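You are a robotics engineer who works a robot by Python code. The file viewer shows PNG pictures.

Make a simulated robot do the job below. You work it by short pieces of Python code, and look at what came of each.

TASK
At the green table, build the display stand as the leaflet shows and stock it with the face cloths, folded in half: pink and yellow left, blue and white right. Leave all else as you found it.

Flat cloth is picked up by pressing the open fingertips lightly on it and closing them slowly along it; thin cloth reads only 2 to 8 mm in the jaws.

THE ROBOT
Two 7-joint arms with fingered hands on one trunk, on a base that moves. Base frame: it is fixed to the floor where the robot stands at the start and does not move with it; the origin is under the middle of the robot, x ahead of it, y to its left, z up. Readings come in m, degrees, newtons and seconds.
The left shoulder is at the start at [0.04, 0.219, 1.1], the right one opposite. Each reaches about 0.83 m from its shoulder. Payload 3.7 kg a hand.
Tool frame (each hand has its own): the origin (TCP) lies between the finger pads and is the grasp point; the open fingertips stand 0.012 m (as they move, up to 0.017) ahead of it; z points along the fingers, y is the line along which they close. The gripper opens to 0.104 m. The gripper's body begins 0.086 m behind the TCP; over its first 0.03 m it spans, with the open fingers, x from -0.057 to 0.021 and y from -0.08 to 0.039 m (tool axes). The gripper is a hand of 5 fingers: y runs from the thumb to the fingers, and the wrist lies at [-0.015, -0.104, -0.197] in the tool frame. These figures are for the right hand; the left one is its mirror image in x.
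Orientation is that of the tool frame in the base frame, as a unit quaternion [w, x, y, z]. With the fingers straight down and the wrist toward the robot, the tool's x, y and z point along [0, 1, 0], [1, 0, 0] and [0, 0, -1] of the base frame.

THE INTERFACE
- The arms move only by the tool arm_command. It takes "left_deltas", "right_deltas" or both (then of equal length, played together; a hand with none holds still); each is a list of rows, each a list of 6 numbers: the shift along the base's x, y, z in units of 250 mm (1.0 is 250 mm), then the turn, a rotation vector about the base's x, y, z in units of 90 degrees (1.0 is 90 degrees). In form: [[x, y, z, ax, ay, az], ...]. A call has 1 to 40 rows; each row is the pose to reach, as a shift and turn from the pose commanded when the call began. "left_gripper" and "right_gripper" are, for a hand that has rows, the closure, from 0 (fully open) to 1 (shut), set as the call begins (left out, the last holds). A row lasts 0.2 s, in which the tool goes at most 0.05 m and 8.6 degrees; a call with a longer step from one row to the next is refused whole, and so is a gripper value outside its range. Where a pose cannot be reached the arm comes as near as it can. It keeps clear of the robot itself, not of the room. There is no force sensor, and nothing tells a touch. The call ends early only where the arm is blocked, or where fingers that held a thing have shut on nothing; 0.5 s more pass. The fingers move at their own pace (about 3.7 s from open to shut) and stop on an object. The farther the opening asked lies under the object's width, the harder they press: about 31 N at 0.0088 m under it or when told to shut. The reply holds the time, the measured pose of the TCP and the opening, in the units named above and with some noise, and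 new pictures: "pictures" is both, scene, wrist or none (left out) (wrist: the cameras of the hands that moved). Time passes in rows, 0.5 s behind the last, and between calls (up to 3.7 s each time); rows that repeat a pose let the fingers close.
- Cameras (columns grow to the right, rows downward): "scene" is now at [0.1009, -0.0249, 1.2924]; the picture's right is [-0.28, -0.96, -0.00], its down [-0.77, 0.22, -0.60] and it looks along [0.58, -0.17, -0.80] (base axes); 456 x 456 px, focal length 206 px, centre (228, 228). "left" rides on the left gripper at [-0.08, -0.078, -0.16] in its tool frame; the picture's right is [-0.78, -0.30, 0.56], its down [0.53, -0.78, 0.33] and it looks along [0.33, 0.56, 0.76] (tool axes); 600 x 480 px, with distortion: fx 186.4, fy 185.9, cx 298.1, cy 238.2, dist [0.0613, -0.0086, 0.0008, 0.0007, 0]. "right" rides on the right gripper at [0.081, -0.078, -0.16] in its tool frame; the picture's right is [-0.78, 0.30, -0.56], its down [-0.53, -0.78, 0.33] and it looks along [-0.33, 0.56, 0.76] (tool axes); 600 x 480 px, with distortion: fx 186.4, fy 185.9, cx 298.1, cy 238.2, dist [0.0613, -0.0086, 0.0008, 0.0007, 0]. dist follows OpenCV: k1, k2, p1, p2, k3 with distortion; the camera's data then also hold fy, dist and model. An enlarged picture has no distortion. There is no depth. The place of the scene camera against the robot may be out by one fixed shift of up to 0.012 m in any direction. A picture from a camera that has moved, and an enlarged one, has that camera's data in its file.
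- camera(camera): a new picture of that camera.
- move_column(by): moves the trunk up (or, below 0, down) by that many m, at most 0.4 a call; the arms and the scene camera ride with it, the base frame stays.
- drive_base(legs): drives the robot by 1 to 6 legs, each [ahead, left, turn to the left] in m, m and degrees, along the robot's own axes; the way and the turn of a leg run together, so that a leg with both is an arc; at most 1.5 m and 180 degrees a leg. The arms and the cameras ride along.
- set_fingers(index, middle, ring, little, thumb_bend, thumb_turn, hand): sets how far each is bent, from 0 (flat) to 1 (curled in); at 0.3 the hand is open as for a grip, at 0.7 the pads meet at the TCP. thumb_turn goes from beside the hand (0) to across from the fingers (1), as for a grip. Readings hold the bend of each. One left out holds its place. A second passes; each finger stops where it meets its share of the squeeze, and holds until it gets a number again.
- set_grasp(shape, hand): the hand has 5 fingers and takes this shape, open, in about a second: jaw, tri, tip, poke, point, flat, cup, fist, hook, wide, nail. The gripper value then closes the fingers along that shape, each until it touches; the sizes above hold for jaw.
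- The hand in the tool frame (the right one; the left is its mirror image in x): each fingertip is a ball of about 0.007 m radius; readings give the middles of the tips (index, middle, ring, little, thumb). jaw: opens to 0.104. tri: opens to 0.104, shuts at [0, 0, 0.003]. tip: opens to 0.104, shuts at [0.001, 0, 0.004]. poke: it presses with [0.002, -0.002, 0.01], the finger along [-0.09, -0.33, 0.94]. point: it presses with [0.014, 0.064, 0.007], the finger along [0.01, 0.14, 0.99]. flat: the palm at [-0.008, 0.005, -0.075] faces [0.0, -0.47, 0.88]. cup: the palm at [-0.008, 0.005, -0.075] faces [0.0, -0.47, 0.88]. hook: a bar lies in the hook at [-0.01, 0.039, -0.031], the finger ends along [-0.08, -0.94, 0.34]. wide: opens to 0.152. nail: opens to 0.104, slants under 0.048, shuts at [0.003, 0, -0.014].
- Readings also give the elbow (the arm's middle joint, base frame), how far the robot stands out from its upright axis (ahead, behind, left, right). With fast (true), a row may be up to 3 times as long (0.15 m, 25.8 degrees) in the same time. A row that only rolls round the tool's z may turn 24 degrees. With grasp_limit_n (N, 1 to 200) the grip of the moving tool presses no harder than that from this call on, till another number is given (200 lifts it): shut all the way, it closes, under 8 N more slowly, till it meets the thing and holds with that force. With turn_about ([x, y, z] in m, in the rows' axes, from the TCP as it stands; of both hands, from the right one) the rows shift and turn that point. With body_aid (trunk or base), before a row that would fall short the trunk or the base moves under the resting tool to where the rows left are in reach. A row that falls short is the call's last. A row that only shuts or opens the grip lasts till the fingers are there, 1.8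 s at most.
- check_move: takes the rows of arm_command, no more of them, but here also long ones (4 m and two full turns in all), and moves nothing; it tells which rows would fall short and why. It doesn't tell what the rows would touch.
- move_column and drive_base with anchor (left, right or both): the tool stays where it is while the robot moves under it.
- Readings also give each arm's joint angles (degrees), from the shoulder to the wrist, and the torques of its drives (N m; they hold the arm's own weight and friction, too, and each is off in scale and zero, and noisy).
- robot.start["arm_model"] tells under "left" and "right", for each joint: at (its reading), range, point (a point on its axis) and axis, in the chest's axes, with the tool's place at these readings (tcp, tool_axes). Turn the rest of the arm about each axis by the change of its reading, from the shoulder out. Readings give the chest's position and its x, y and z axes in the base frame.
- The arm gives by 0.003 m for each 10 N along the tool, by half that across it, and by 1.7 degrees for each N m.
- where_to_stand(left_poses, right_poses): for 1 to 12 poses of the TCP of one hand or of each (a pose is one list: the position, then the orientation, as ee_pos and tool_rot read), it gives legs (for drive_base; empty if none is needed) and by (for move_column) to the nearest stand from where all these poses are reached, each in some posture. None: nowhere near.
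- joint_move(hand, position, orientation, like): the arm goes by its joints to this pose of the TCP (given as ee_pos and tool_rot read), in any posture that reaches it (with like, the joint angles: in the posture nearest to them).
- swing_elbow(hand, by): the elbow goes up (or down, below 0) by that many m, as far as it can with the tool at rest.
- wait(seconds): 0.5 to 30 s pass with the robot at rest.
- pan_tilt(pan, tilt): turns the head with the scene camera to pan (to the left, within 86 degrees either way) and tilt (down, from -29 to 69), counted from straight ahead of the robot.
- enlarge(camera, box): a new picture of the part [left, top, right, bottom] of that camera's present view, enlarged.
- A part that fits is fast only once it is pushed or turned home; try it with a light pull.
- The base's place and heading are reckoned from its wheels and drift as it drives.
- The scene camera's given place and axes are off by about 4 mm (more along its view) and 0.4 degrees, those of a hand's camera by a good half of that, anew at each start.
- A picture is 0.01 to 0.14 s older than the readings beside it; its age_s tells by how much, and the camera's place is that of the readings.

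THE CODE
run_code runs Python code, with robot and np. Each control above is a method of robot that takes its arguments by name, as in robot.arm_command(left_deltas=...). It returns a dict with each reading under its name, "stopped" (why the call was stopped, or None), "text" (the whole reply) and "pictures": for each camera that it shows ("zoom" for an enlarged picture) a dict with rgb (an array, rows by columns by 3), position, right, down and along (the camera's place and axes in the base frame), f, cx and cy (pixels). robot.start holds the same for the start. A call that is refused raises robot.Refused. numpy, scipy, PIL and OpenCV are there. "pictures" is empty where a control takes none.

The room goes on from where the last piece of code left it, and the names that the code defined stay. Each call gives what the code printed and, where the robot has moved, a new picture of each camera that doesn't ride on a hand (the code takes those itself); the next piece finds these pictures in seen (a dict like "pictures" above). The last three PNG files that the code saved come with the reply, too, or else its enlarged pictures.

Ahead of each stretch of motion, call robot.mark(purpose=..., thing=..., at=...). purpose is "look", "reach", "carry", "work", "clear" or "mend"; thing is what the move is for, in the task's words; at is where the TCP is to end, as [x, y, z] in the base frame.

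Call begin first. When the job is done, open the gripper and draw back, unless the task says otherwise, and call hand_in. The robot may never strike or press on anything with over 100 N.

Request:
begin()

```text
The code runs in /workdir/runs/start0.
t: 0.0
left_ee_pos: [0.5873, 0.0685, 0.9876]
left_tool_rot: [-0.002, 0.705, 0.709, 0.0]
left_width: 0.1037
left_shape: jaw
left_bend: [0.3, 0.3, 0.3, 0.3, 0.3, 0.97]
left_fingertips: [[-0.0054, 0.0576, 0.0025], [0.0117, 0.0591, 0.0042], [0.0272, 0.06, -0.0003], [0.0427, 0.057, -0.0186], [-0.0001, -0.0582, 0.0023]]
left_joint angles: [78.7, 18.5, -56.7, 87.1, 43.6, -97.9, 51.8]
left_joint torques: [17.53, -0.09, 5.46, 2.22, -0.5, 0.47, 0.07]
left_elbow: [0.342, 0.304, 1.051]
right_ee_pos: [0.3706, -0.3173, 0.972]
right_tool_rot: [-0.003, 0.705, 0.709, 0.001]
right_width: 0.1037
right_shape: jaw
right_bend: [0.3, 0.3, 0.3, 0.3, 0.3, 0.97]
right_fingertips: [[0.0065, 0.0578, 0.0032], [-0.0105, 0.0596, 0.0045], [-0.0274, 0.0587, -0.0001], [-0.0433, 0.0574, -0.0193], [-0.0002, -0.0586, 0.0029]]
right_joint angles: [9.9, 101.4, 2.0, 137.0, 78.2, -65.1, 52.3]
right_joint torques: [4.33, 13.09, 2.46, -2.07, -0.47, 0.4, 0.0]
right_elbow: [0.0492, -0.5301, 1.1661]
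trunk travel left (down, up): [-0.337, 0.134]
robot x, y, heading: [0.0024, 0.0002, 0.1]
stands out: [0.66, 0.38, 0.38, 0.6]
chest position: [0.0017, -0.0013, 1.0998]
chest axes: [[1.0, 0.0, -0.0015], [0.0, 1.0, 0.0014], [0.0015, -0.0014, 1.0]]
head pan, tilt: [-16.3, 52.8]
at 0 s; pictures: scene
```

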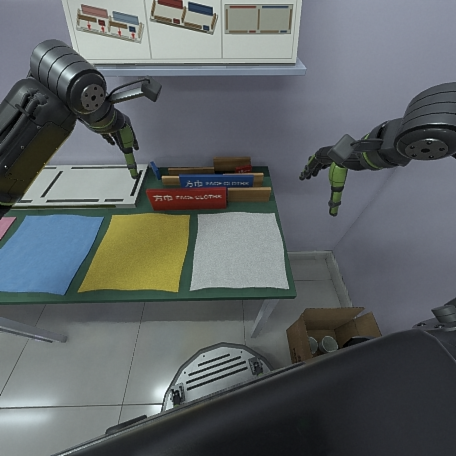

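```python
from PIL import Image
import json
print(robot.start.keys())
print(robot.start['arm_model'])
def save(p,name,scale=1):
    im=Image.fromarray(np.asarray(p['rgb']).astype('uint8'))
    if scale!=1: im=im.resize((int(im.width*scale),int(im.height*scale)),Image.LANCZOS)
    im.save(name)
r=robot.enlarge(camera='scene',box=[60,0,310,80]); save(r['pictures']['zoom'],'a.png'); print({k:v for k,v in r['pictures']['zoom'].items() if k!='rgb'}, r['pictures']['zoom']['rgb'].shape)
r=robot.enlarge(camera='scene',box=[140,130,290,230]); save(r['pictures']['zoom'],'b.png')
r=robot.enlarge(camera='scene',box=[0,130,160,230]); save(r['pictures']['zoom'],'c.png')
```

```text
dict_keys(['stopped', 'text', 't', 'left_ee_pos', 'left_tool_rot', 'left_width', 'left_shape', 'left_bend', 'left_fingertips', 'left_joint angles', 'left_joint torques', 'left_elbow', 'right_ee_pos', 'right_tool_rot', 'right_width', 'right_shape', 'right_bend', 'right_fingertips', 'right_joint angles', 'right_joint torques', 'right_elbow', 'trunk travel left (down, up)', 'robot x, y, heading', 'stands out', 'chest position', 'chest axes', 'head pan, tilt', 'pictures', 'arm_model'])
{'left': {'at': [78.67, 18.47, -56.67, 87.11, 43.64, -97.88, 51.76], 'range': [[-66.0, 170.0], [-23.0, 147.0], [-147.0, 147.0], [2.0, 144.0], [-164.0, 164.0], [-115.0, 115.0], [-172.0, 172.0]], 'point': [[0.0384, 0.1522, 0.0004], [0.0384, 0.2207, 0.0003], [0.1269, 0.2508, -0.0173], [0.3408, 0.3053, -0.0487], [0.3978, 0.2398, -0.0081], [0.4801, 0.0856, 0.0872], [0.5131, 0.0858, 0.0433]], 'axis': [[0.0, -1.0, 0.0014], [0.195, 0.0014, 0.9808], [-0.9303, -0.3166, 0.1854], [0.0079, -0.5224, -0.8527], [-0.4133, 0.7747, -0.4785], [-0.6227, -0.6239, -0.4723], [-0.6015, -0.0045, 0.7989]], 'slides': [False, False, False, False, False, False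, False], 'tcp': [0.5845, 0.0713, -0.1101], 'tool_axes': [[-0.0078, 1.0, -0.0002], [1.0, 0.0078, -0.0004], [-0.0004, -0.0002, -1.0]]}, 'right': {'at': [9.92, 101.37, 1.99, 136.98, 78.24, -65.12, 52.31], 'range': [[-66.0, 170.0], [-23.0, 147.0], [-147.0, 147.0], [2.0, 144.0], [-164.0, 164.0], [-115.0, 115.0], [-172.0, 172.0]], 'point': [[0.0384, -0.1491, 0.0009], [0.0384, -0.2176, 0.001], [0.0352, -0.3108, 0.0196], [0.0471, -0.5283, 0.0671], [0.1258, -0.474, 0.0726], [0.2637, -0.3304, 0.0723], [0.2968, -0.3301, 0.0284]], 'axis': [[0.0, -1.0, 0.0014], [-0.9848, -0.0002, -0.1737], [-0.0342, -0.9801, 0.1955], [-0.2044, 0.1983, 0.9586], [0.6924, 0.7215, -0.0016], [0.6357, -0.6091, 0.4742], [0.6008, 0.0047, -0.7994]], 'slides': [False, False, False, False, False, False, False], 'tcp': [0.3678, -0.3144, -0.125], 'tool_axes': [[-0.0051, 1.0, 0.002], [1.0, 0.0051, -0.0013], [-0.0013, 0.002, -1.0]]}}
{'position': array([ 0.1009, -0.0249,  1.2924]), 'right': array([-0.2805, -0.9599, -0.001 ]), 'down': array([-0.7655,  0.2243, -0.6031]), 'along': array([ 0.5791, -0.1684, -0.7977]), 'f': 375.2, 'cx': 306.4, 'cy': 415.9, 'age_s': 0.084} (456, 456, 3)
at 0 s; pictures: a.png, b.png, c.png
```

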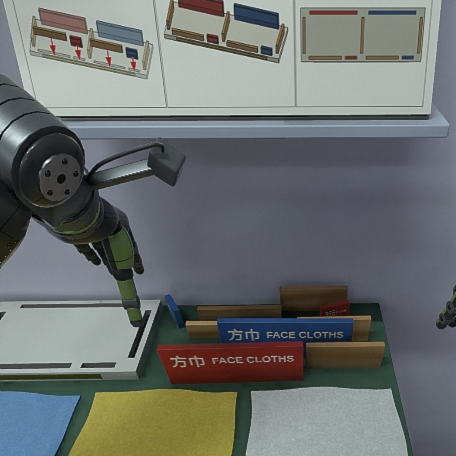

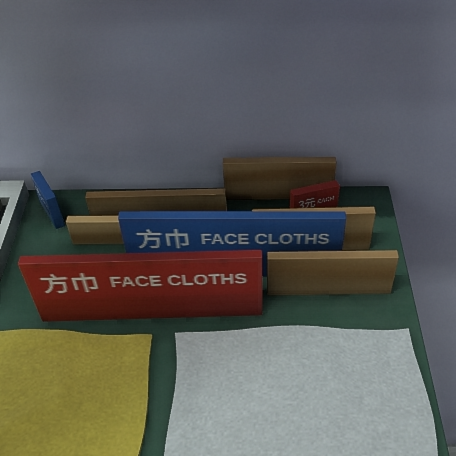

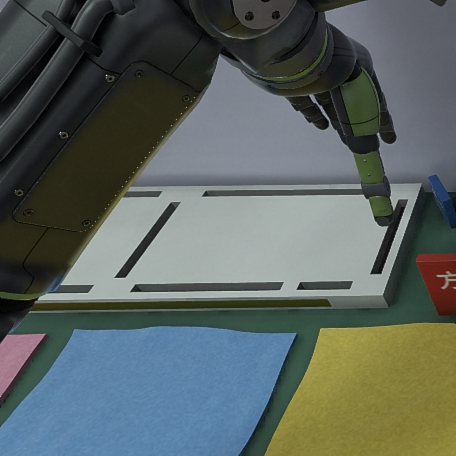

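```python
robot.mark(purpose='look',thing='leaflet',at=[0.5873,0.0685,0.9876])
r=robot.pan_tilt(pan=-5,tilt=22)
print(r['text'])
save(r['pictures']['scene'],'a.png',2)
```

```text
t: 1.4
left_ee_pos: [0.5876, 0.0687, 0.9875]
left_tool_rot: [-0.002, 0.705, 0.709, 0.0]
left_width: 0.1037
left_shape: jaw
left_bend: [0.3, 0.3, 0.3, 0.3, 0.3, 0.97]
left_fingertips: [[-0.0054, 0.0576, 0.0025], [0.0117, 0.0591, 0.0042], [0.0272, 0.06, -0.0003], [0.0427, 0.057, -0.0186], [-0.0001, -0.0582, 0.0023]]
left_joint angles: [78.7, 18.4, -56.7, 87.0, 43.7, -97.9, 51.7]
left_joint torques: [17.16, 0.07, 5.82, 2.08, -0.55, 0.56, 0.12]
left_elbow: [0.342, 0.304, 1.051]
right_ee_pos: [0.371, -0.317, 0.9717]
right_tool_rot: [-0.004, 0.705, 0.709, 0.0]
right_width: 0.1037
right_shape: jaw
right_bend: [0.3, 0.3, 0.3, 0.3, 0.3, 0.97]
right_fingertips: [[0.0065, 0.0578, 0.0032], [-0.0105, 0.0596, 0.0045], [-0.0274, 0.0587, -0.0001], [-0.0433, 0.0574, -0.0193], [-0.0002, -0.0586, 0.0029]]
right_joint angles: [9.4, 101.5, 2.3, 136.9, 78.3, -65.0, 52.4]
right_joint torques: [3.86, 12.69, 2.5, -2.09, -0.51, 0.37, -0.03]
right_elbow: [0.0491, -0.53, 1.1672]
trunk travel left (down, up): [-0.337, 0.134]
robot x, y, heading: [0.0024, 0.0002, 0.1]
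stands out: [0.66, 0.38, 0.38, 0.6]
chest position: [0.0017, -0.0013, 1.0998]
chest axes: [[1.0, 0.0, -0.0014], [0.0, 1.0, 0.0014], [0.0014, -0.0014, 1.0]]
head pan, tilt: [-5.0, 21.9]
at 1 s; pictures: scene, a.png
```

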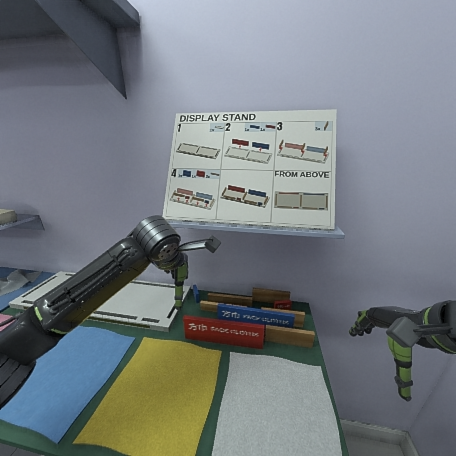

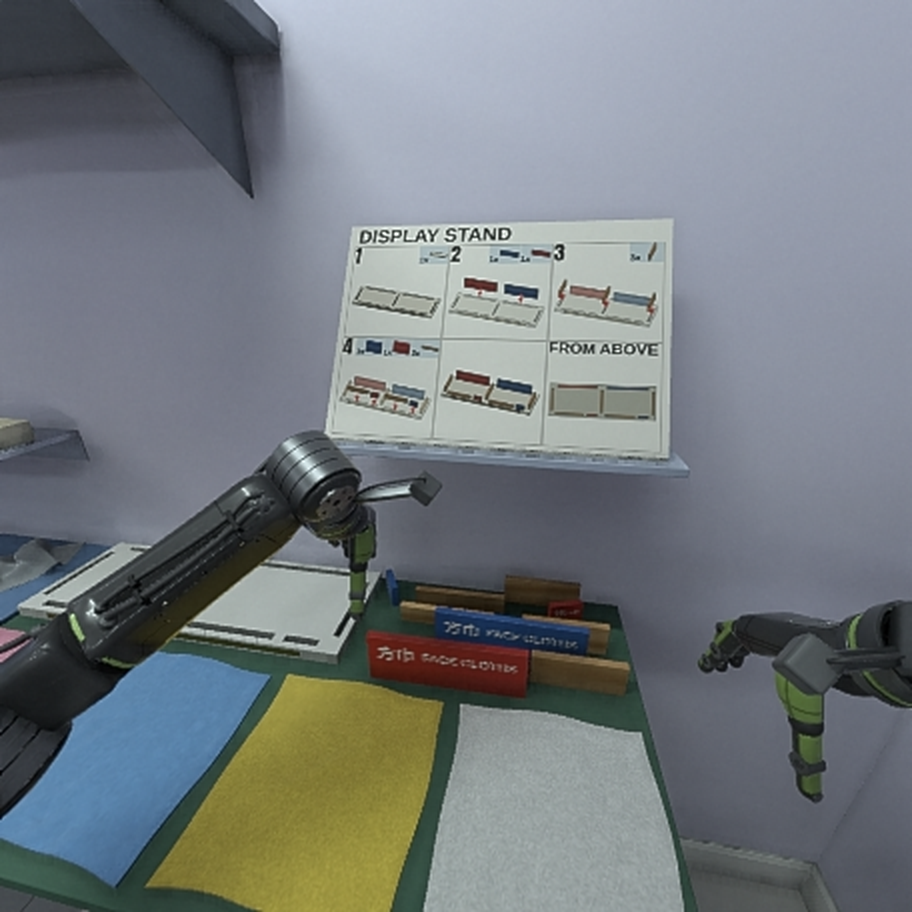

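```python
def zoom(box,name,cam='scene',scale=2):
    r=robot.enlarge(camera=cam,box=box); p=r['pictures']['zoom']; save(p,name,scale); return p
zoom([165,105,255,195],'a.png')
zoom([220,110,340,230],'b.png')
zoom([160,160,240,240],'c.png')
```

```text
at 1 s; pictures: a.png, b.png, c.png
```

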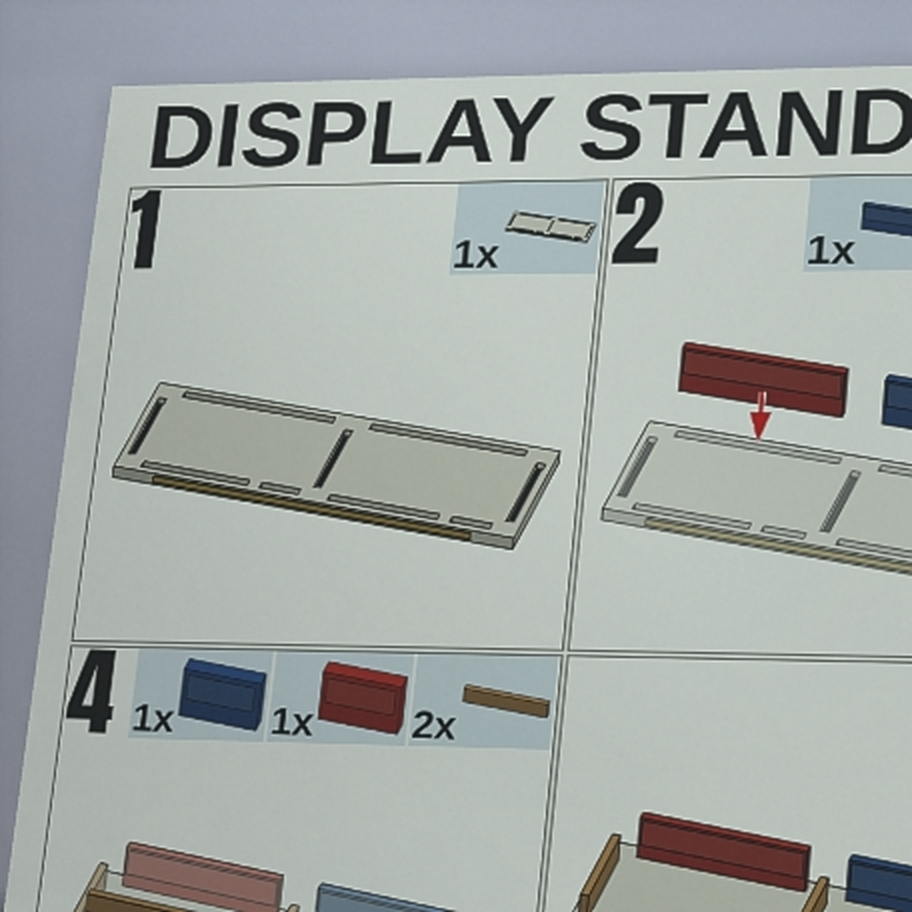

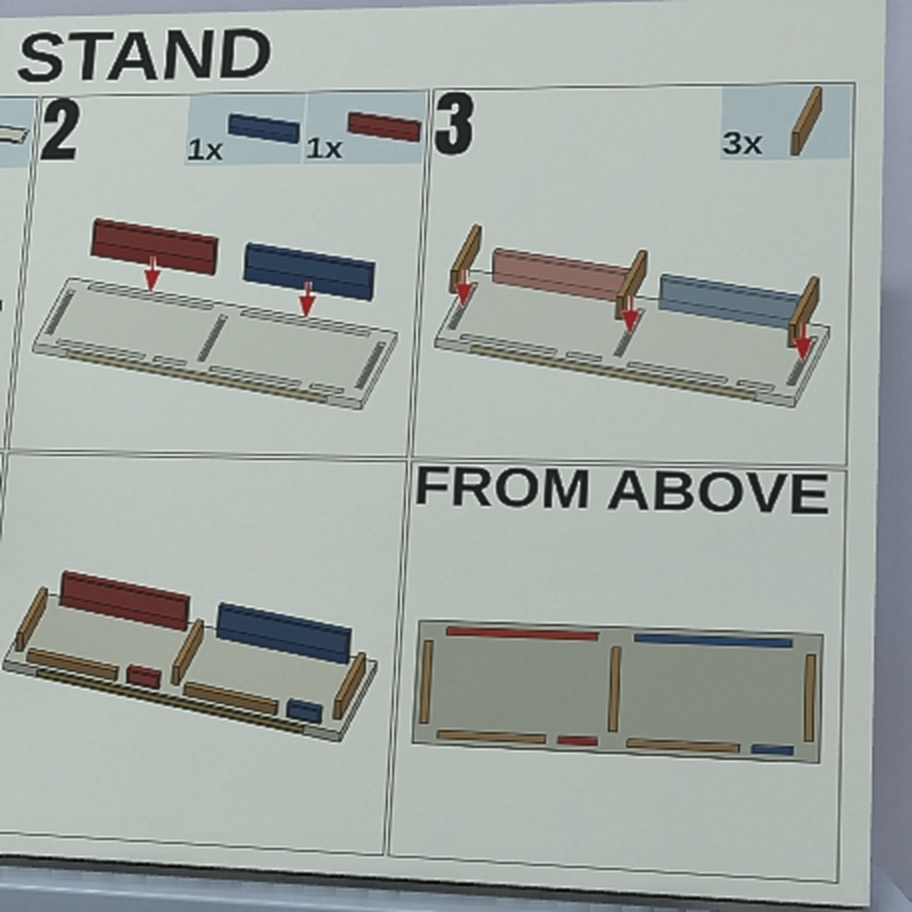

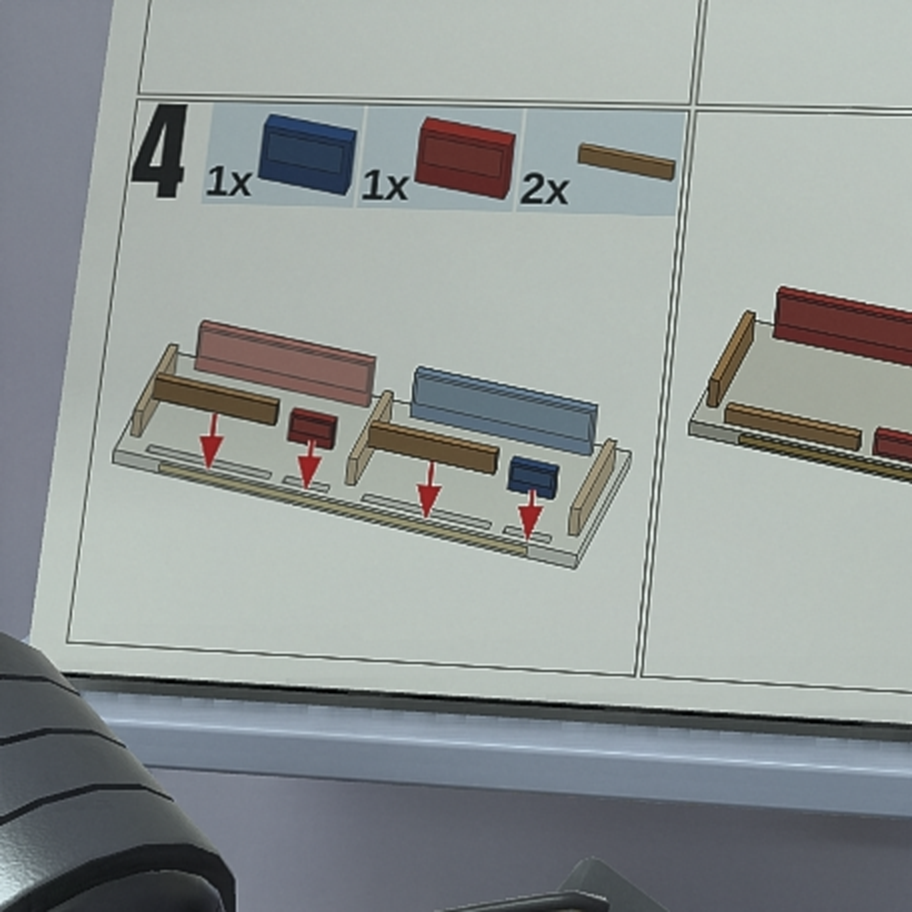

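```python
zoom([218,115,278,175],'a.png')
zoom([272,115,335,178],'b.png')
zoom([215,165,335,225],'c.png')
```

```text
at 1 s; pictures: a.png, b.png, c.png
```

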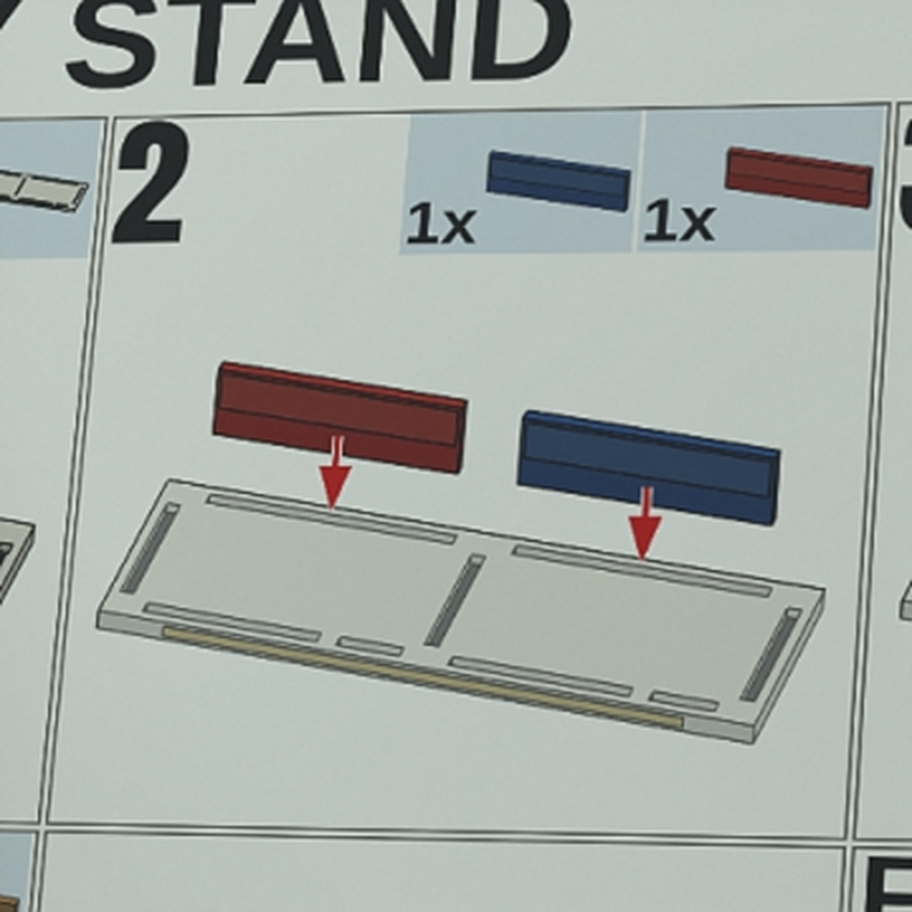

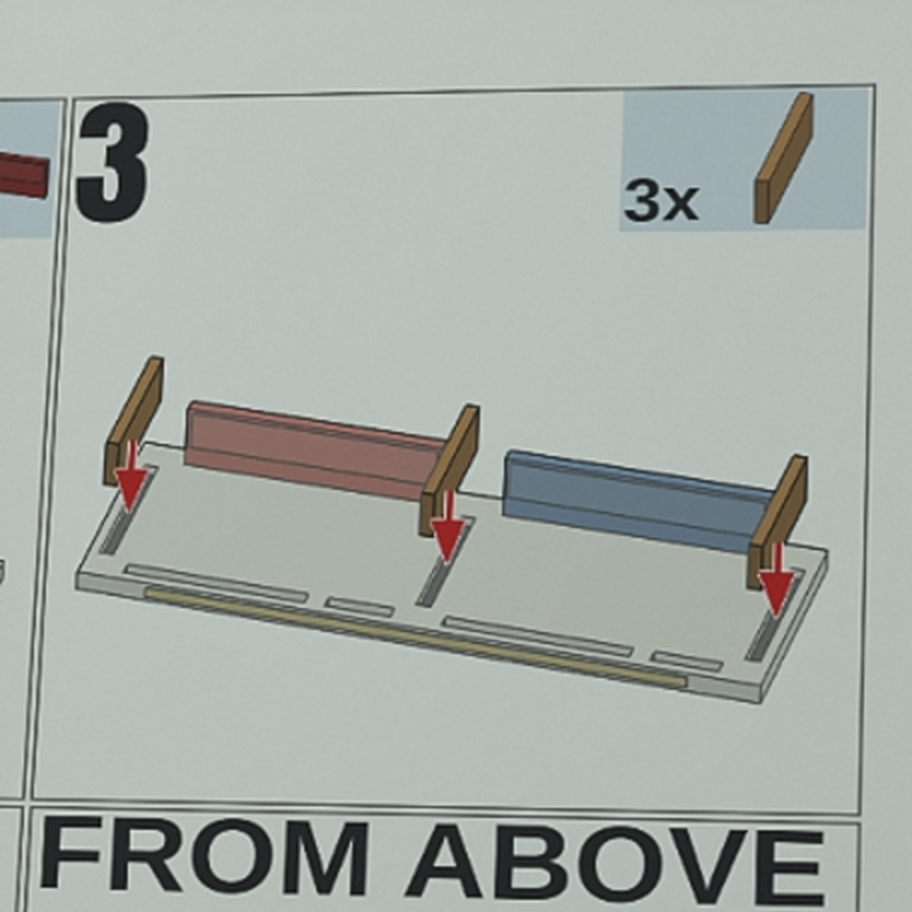

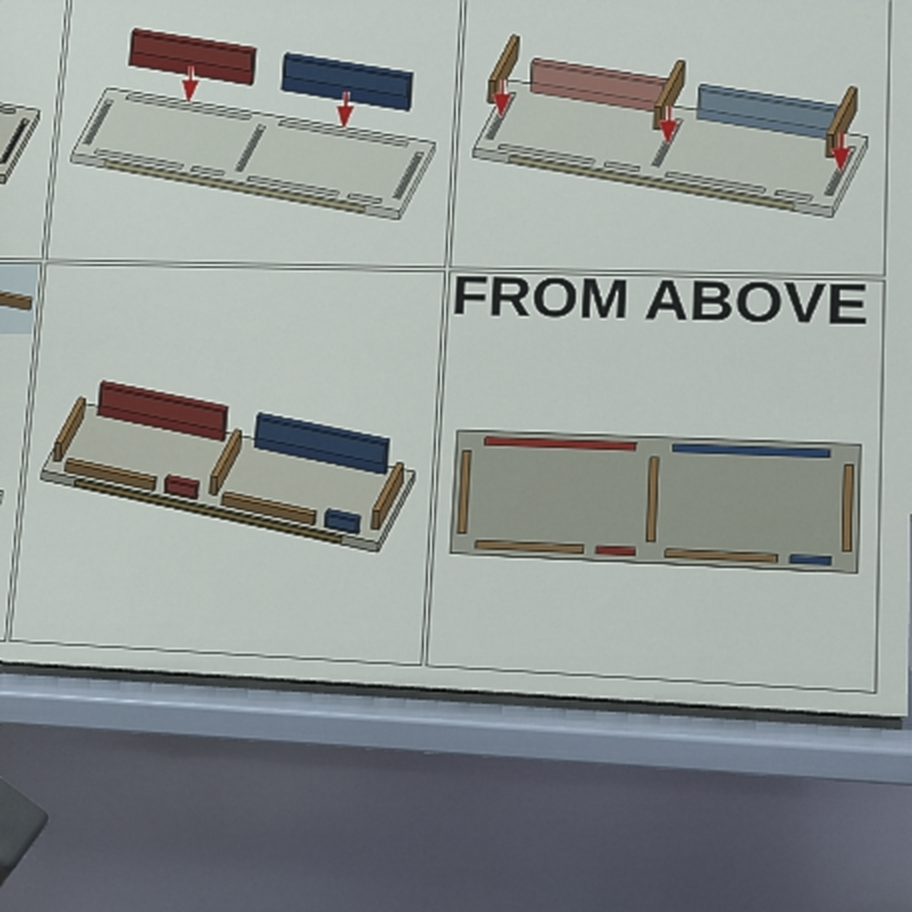

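```python
P={}
P['s1']=robot.camera(camera='scene')['pictures']['scene']
P['z1']=zoom([175,250,325,400],'c.png')
P['l0']=robot.camera(camera='left')['pictures']['left']; save(P['l0'],'a.png',2)
P['r0']=robot.camera(camera='right')['pictures']['right']; save(P['r0'],'b.png',2)
for k in P: print(k,{a:b for a,b in P[k].items() if a!='rgb'})
```

```text
s1 {'position': array([ 0.1267, -0.0111,  1.3441]), 'right': array([-0.0875, -0.9962, -0.0013]), 'down': array([-0.3736,  0.034 , -0.927 ]), 'along': array([ 0.9234, -0.0806, -0.3752]), 'f': 205.7, 'cx': 228.0, 'cy': 228.0, 'age_s': 0.076}
z1 {'position': array([ 0.1267, -0.0111,  1.3441]), 'right': array([-0.0875, -0.9962, -0.0013]), 'down': array([-0.3736,  0.034 , -0.927 ]), 'along': array([ 0.9234, -0.0806, -0.3752]), 'f': 625.4, 'cx': 161.1, 'cy': -66.9, 'age_s': 0.076}
l0 {'position': array([ 0.5123, -0.0129,  1.147 ]), 'right': array([-0.2931, -0.7762, -0.5582]), 'down': array([-0.781 ,  0.5311, -0.3285]), 'along': array([ 0.5515,  0.3396, -0.7619]), 'f': 186.4, 'cx': 298.1, 'cy': 238.2, 'fy': 185.9, 'dist': array([ 0.0613, -0.0086,  0.0008,  0.0007,  0.    ]), 'model': 'radial', 'age_s': 0.081}
r0 {'position': array([ 0.2938, -0.2373,  1.1333]), 'right': array([ 0.3012, -0.778 ,  0.5514]), 'down': array([-0.7761, -0.5359, -0.3322]), 'along': array([ 0.554 , -0.328 , -0.7652]), 'f': 186.4, 'cx': 298.1, 'cy': 238.2, 'fy': 185.9, 'dist': array([ 0.0613, -0.0086,  0.0008,  0.0007,  0.    ]), 'model': 'radial', 'age_s': 0.111}
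at 1 s; pictures: c.png, a.png, b.png
```

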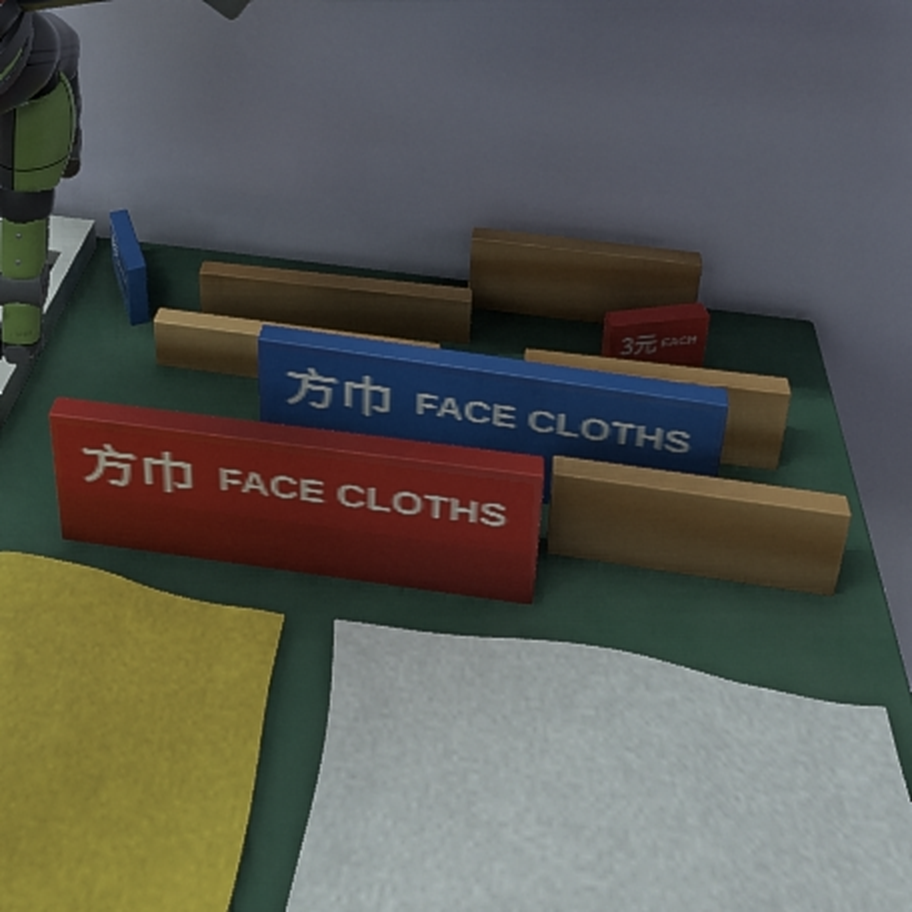

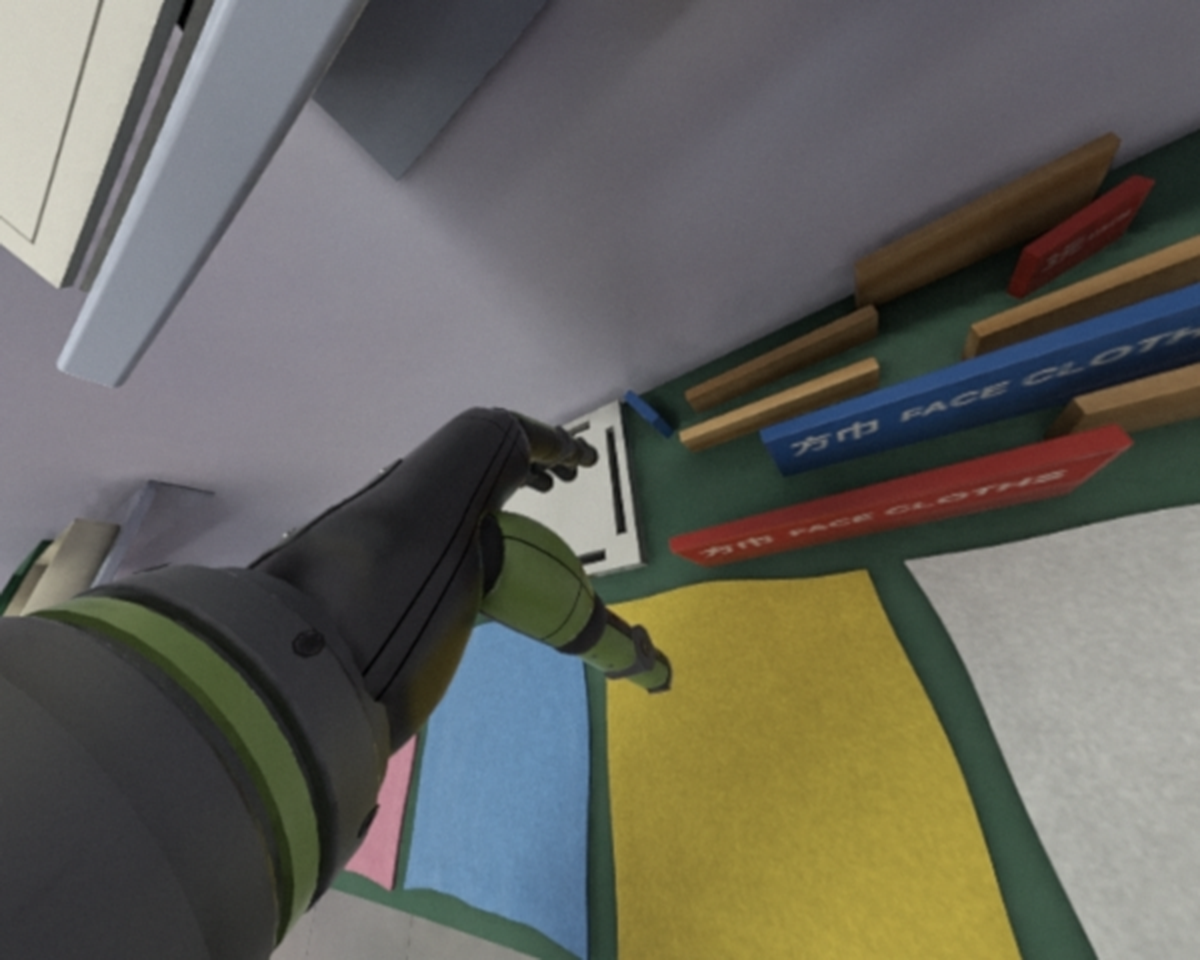

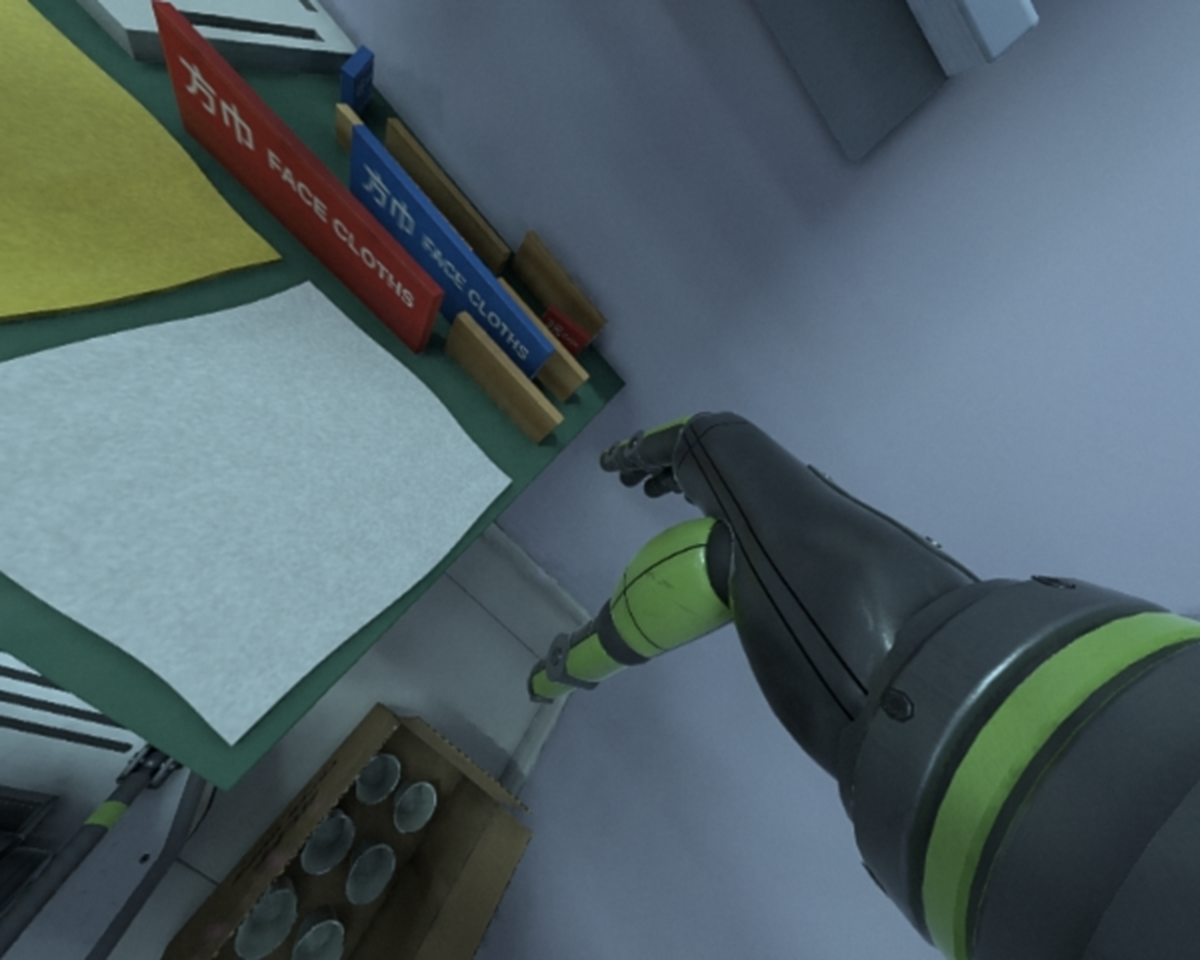

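```python
import cv2
from scipy.spatial.transform import Rotation as Rot
from scipy.optimize import least_squares
np.set_printoptions(precision=4,suppress=True,linewidth=150)
def camR(p): 
    R=np.array([p['right'],p['down'],p['along']],float).T
    U,_,Vt=np.linalg.svd(R); return U@Vt
def ray(p,u,v):
    if 'dist' in p and p['dist'] is not None:
        K=np.array([[p['f'],0,p['cx']],[0,p.get('fy',p['f']),p['cy']],[0,0,1.]])
        x,y=cv2.undistortPointsIter(np.array([[[u,v]]],float),K,np.array(p['dist'],float),None,None,(3,100,1e-9))[0,0]
    else:
        x=(u-p['cx'])/p['f']; y=(v-p['cy'])/p.get('fy',p['f'])
    d=camR(p)@np.array([x,y,1.]); return np.array(p['position'],float),d/np.linalg.norm(d)
def proj(p,X):
    X=np.atleast_2d(np.array(X,float)); c=(X-np.array(p['position']))@camR(p)
    x=c[:,0]/c[:,2]; y=c[:,1]/c[:,2]
    if 'dist' in p and p['dist'] is not None:
        k1,k2,p1,p2,k3=p['dist']; r2=x*x+y*y; k=1+k1*r2+k2*r2**2+k3*r2**3
        x,y=x*k+2*p1*x*y+p2*(r2+2*x*x), y*k+p1*(r2+2*y*y)+2*p2*x*y
    return np.c_[p['f']*x+p['cx'],p.get('fy',p['f'])*y+p['cy']]
def onz(p,u,v,z):
    o,d=ray(p,u,v); return o+d*(z-o[2])/d[2]
def tri(obs):
    A=np.zeros((3,3));b=np.zeros(3);rs=[]
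    for p,u,v in obs:
        o,d=ray(p,u,v);M=np.eye(3)-np.outer(d,d);A+=M;b+=M@o;rs.append((o,M))
    X=np.linalg.solve(A,b); return X,[round(float(np.linalg.norm(M@(X-o))),4) for o,M in rs]
P['s0']=robot.start['pictures']['scene']
z1,l0,r0,s0=P['z1'],P['l0'],P['r0'],P['s0']
print('white BL',tri([(z1,335/2,620/2),(l0,905/2,561/2),(r0,309/2,281/2)]))
print('yellow BR',tri([(z1,285/2,615/2),(l0,867/2,570/2),(r0,282/2,259/2)]))
print('white BR',tri([(z1,886/2,708/2),(s0,274.5,213),(r0,512/2,481/2)]))
print('white FR',tri([(s0,289,289),(r0,231/2,745/2)]))
print('table FR',tri([(s0,296,295),(r0,231/2,786/2)]))
print('table BR',tri([(z1,812/2,320/2),(r0,625/2,383/2)]))
print('red hdr top front L',tri([(z1,51/2,413/2),(l0,671/2,549/2),(r0,152/2,2/2)]))
print('red hdr top front R',tri([(z1,541/2,473/2),(l0,1134/2,443/2),(r0,432/2,295/2)]))
print('red hdr bot front R',tri([(z1,532/2,602/2),(r0,415/2,352/2)]))
print('red hdr bot front L',tri([(z1,62/2,538/2),(l0,705/2,566/2),(r0,184/2,129/2)]))
```

```text
white BL (array([ 0.5522, -0.0557,  0.7764]), [0.0022, 0.0051, 0.003])
yellow BR (array([ 0.5561, -0.0316,  0.7765]), [0.0019, 0.0052, 0.0035])
white BR (array([ 0.4858, -0.2989,  0.7786]), [0.0013, 0.0038, 0.0031])
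white FR (array([ 0.2384, -0.2288,  0.7843]), [0.0037, 0.0037])
table FR (array([ 0.221 , -0.2416,  0.778 ]), [0.004, 0.004])
table BR (array([ 0.7399, -0.3841,  0.7641]), [0.0006, 0.0006])
red hdr top front L (array([0.6145, 0.0811, 0.8572]), [0.002, 0.006, 0.0042])
red hdr top front R (array([ 0.5545, -0.1529,  0.8593]), [0.0016, 0.0038, 0.0024])
red hdr bot front R (array([ 0.5526, -0.1518,  0.7753]), [0.0002, 0.0002])
red hdr bot front L (array([0.6139, 0.0825, 0.7719]), [0.0018, 0.0059, 0.0042])
at 1 s; pictures: none, as the robot has not moved
```

```python
robot.mark(purpose='look',thing='display stand base and face cloths',at=[0.5873,0.0685,0.9876])
r=robot.pan_tilt(pan=25,tilt=42)
P['s2']=r['pictures']['scene']
save(P['s2'],'a.png',2)
```

```text
at 3 s; pictures: scene, a.png
```

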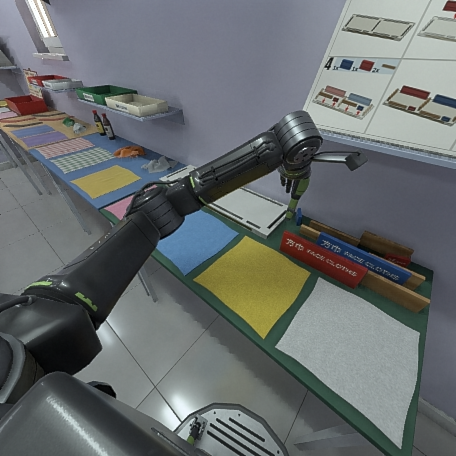

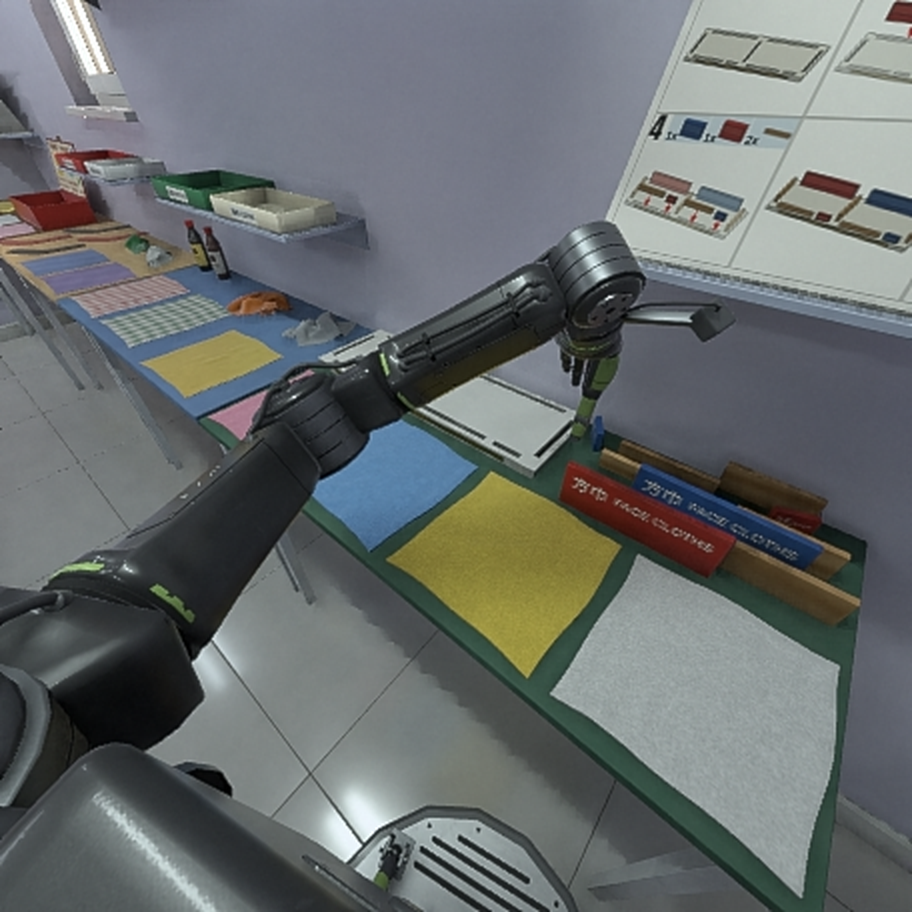

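```python
ZT=0.775
a=onz(s0,0,301,ZT); b=onz(s0,296,295,ZT); c=onz(s0,268,166,ZT); print(a,b,c, np.degrees(np.arctan2(*(a-b)[[1,0]]))-90, np.degrees(np.arctan2(*(c-b)[[1,0]])))
s2=P['s2']
a=onz(s2,200/2,421/2,ZT); print('front left',a, np.degrees(np.arctan2(*(a-b)[[1,0]]))-90)
TH=np.radians(-15.0)
def T2W(u,v,z=0): return np.array([u*np.cos(TH)-v*np.sin(TH),u*np.sin(TH)+v*np.cos(TH),z])
def W2T(X): return np.array([X[0]*np.cos(TH)+X[1]*np.sin(TH),-X[0]*np.sin(TH)+X[1]*np.cos(TH),X[2]])
from PIL import ImageDraw
def ortho(p,z,u0,u1,v0,v1,ppm=900,grid=0.05,name=None):
    H=int((u1-u0)*ppm);W=int((v1-v0)*ppm)
    uu=u1-(np.arange(H)+.5)/ppm; vv=v1-(np.arange(W)+.5)/ppm
    U,V=np.meshgrid(uu,vv,indexing='ij')
    X=np.stack([U*np.cos(TH)-V*np.sin(TH),U*np.sin(TH)+V*np.cos(TH),np.full_like(U,z)],-1).reshape(-1,3)
    q=proj(p,X); front=((X-np.array(p['position']))@np.array(p['along']))>0.02
    q[~front]=-100
    q=q.reshape(H,W,2).astype('float32')
    im=cv2.remap(np.asarray(p['rgb']).astype('uint8'),q[...,0]-0.5,q[...,1]-0.5,cv2.INTER_CUBIC)
    I=Image.fromarray(im); 
    if grid:
        d=ImageDraw.Draw(I,'RGBA')
        for u in np.arange(np.ceil(u0/grid)*grid,u1,grid):
            y=(u1-u)*ppm; d.line([0,y,W,y],fill=(255,255,0,60)); d.text((2,y),'%.3f'%u,fill=(255,255,0,255))
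        for v in np.arange(np.ceil(v0/grid)*grid,v1,grid):
            x=(v1-v)*ppm; d.line([x,0,x,H],fill=(255,255,0,60)); d.text((x+1,2),'%.2f'%v,fill=(255,255,0,255))
    if name: I.save(name)
    return I
ortho(s2,ZT,0.2,0.9,-0.25,1.15,name='a.png'); ortho(s0,ZT,0.2,0.9,-0.25,1.15,name='b.png');ortho(P['s1'],ZT+0.02,0.2,0.9,-0.25,1.15,name='c.png');
```

```text
[0.4175 0.4743 0.775 ] [ 0.2242 -0.2396  0.775 ] [ 0.7352 -0.3798  0.775 ] -15.144797570073521 -15.349145528145366
front left [0.5118 0.8343 0.775 ] -14.989704407699492
at 3 s; pictures: a.png, b.png, c.png
```

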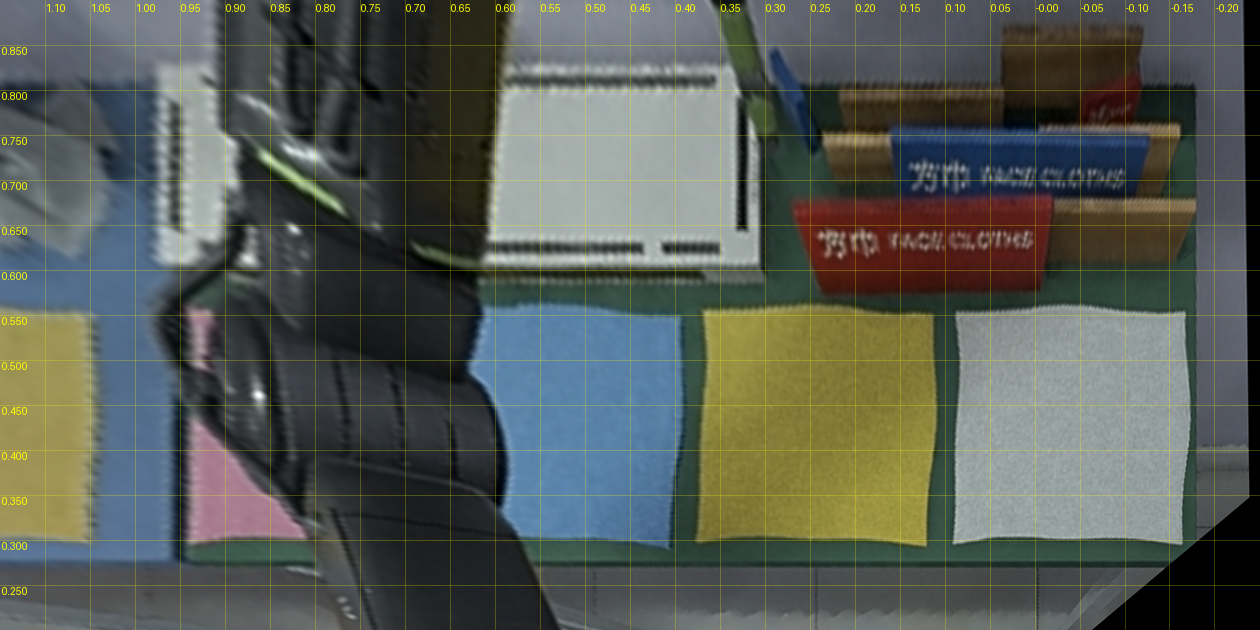

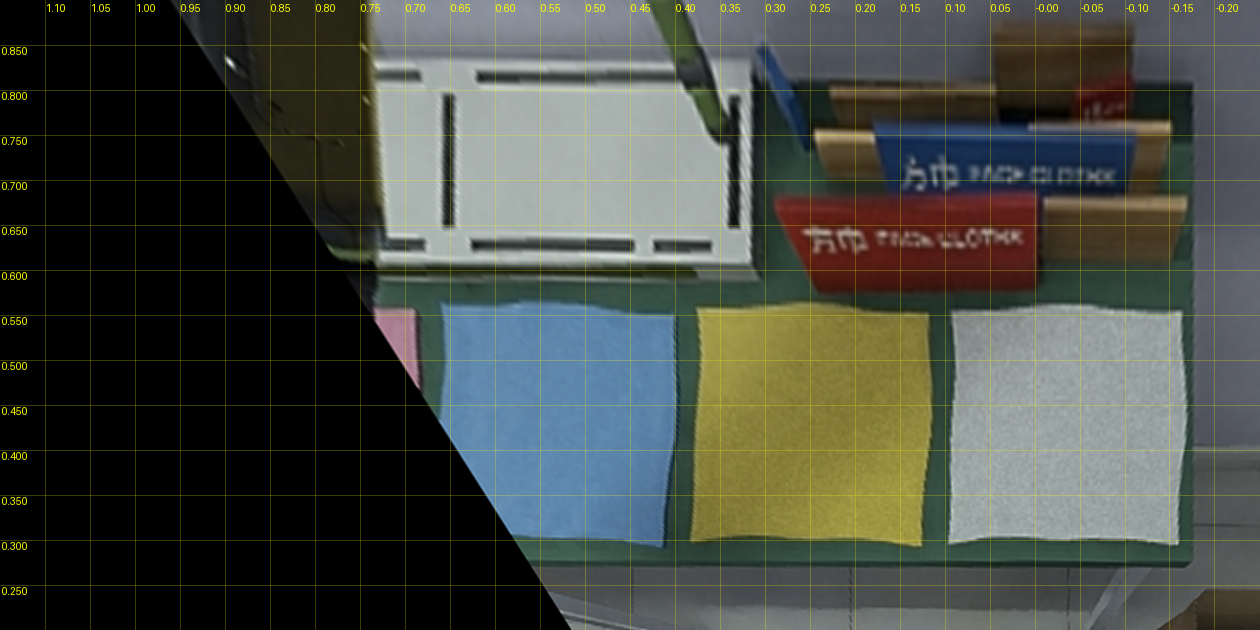

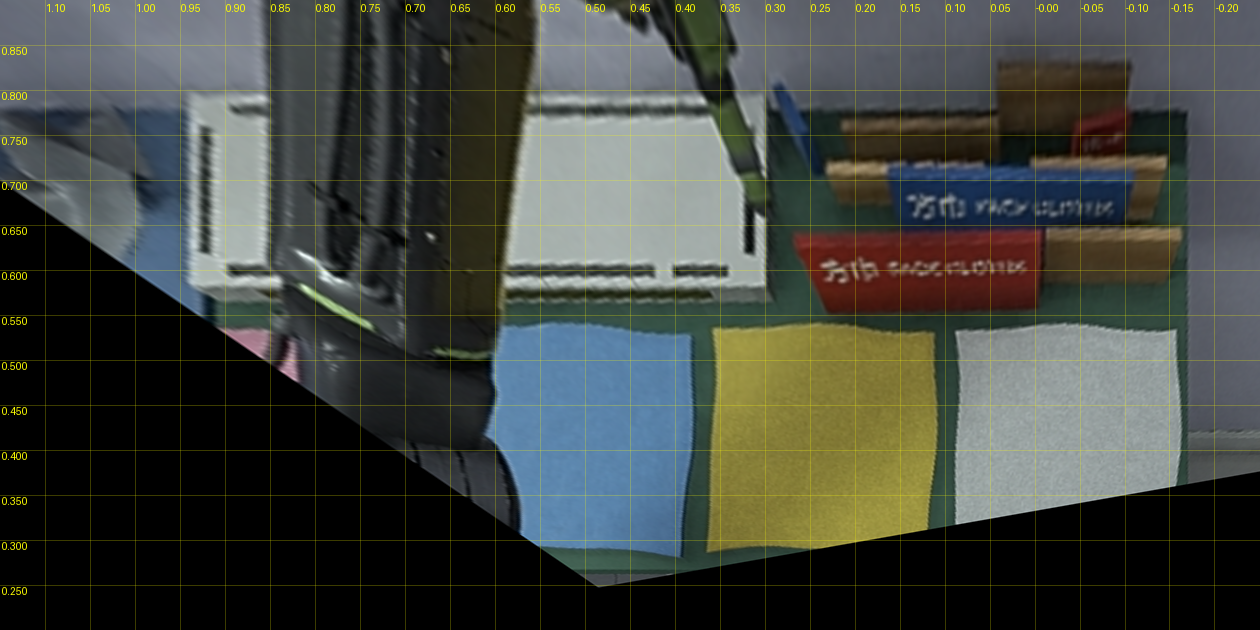

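```python
import time
t=time.time()
P['lz1']=zoom([310,60,600,300],'a.png',cam='left'); print(time.time()-t,P['lz1']['rgb'].shape,{a:b for a,b in P['lz1'].items() if a!='rgb'})
P['rz1']=zoom([130,0,350,230],'b.png',cam='right')
P['sz2']=zoom([270,170,450,350],'c.png')
print('bracket tip',tri([(l0,400/2,179/2),(r0,855/2,162/2)]))
print(W2T(onz(l0,400/2,179/2,1.0)))
```

```text
0.8296370506286621 (479, 600, 3) {'position': array([ 0.5122, -0.0129,  1.1471]), 'right': array([-0.2928, -0.7762, -0.5584]), 'down': array([-0.781 ,  0.531 , -0.3285]), 'along': array([ 0.5515,  0.34  , -0.7618]), 'f': 383.5, 'cx': 11.9, 'cy': 352.1, 'age_s': 0.096}
bracket tip (array([ 0.0025, -0.1439,  1.1992]), [0.0372, 0.0372])
[1.2524 0.5385 1.    ]
at 3 s; pictures: a.png, b.png, c.png
```

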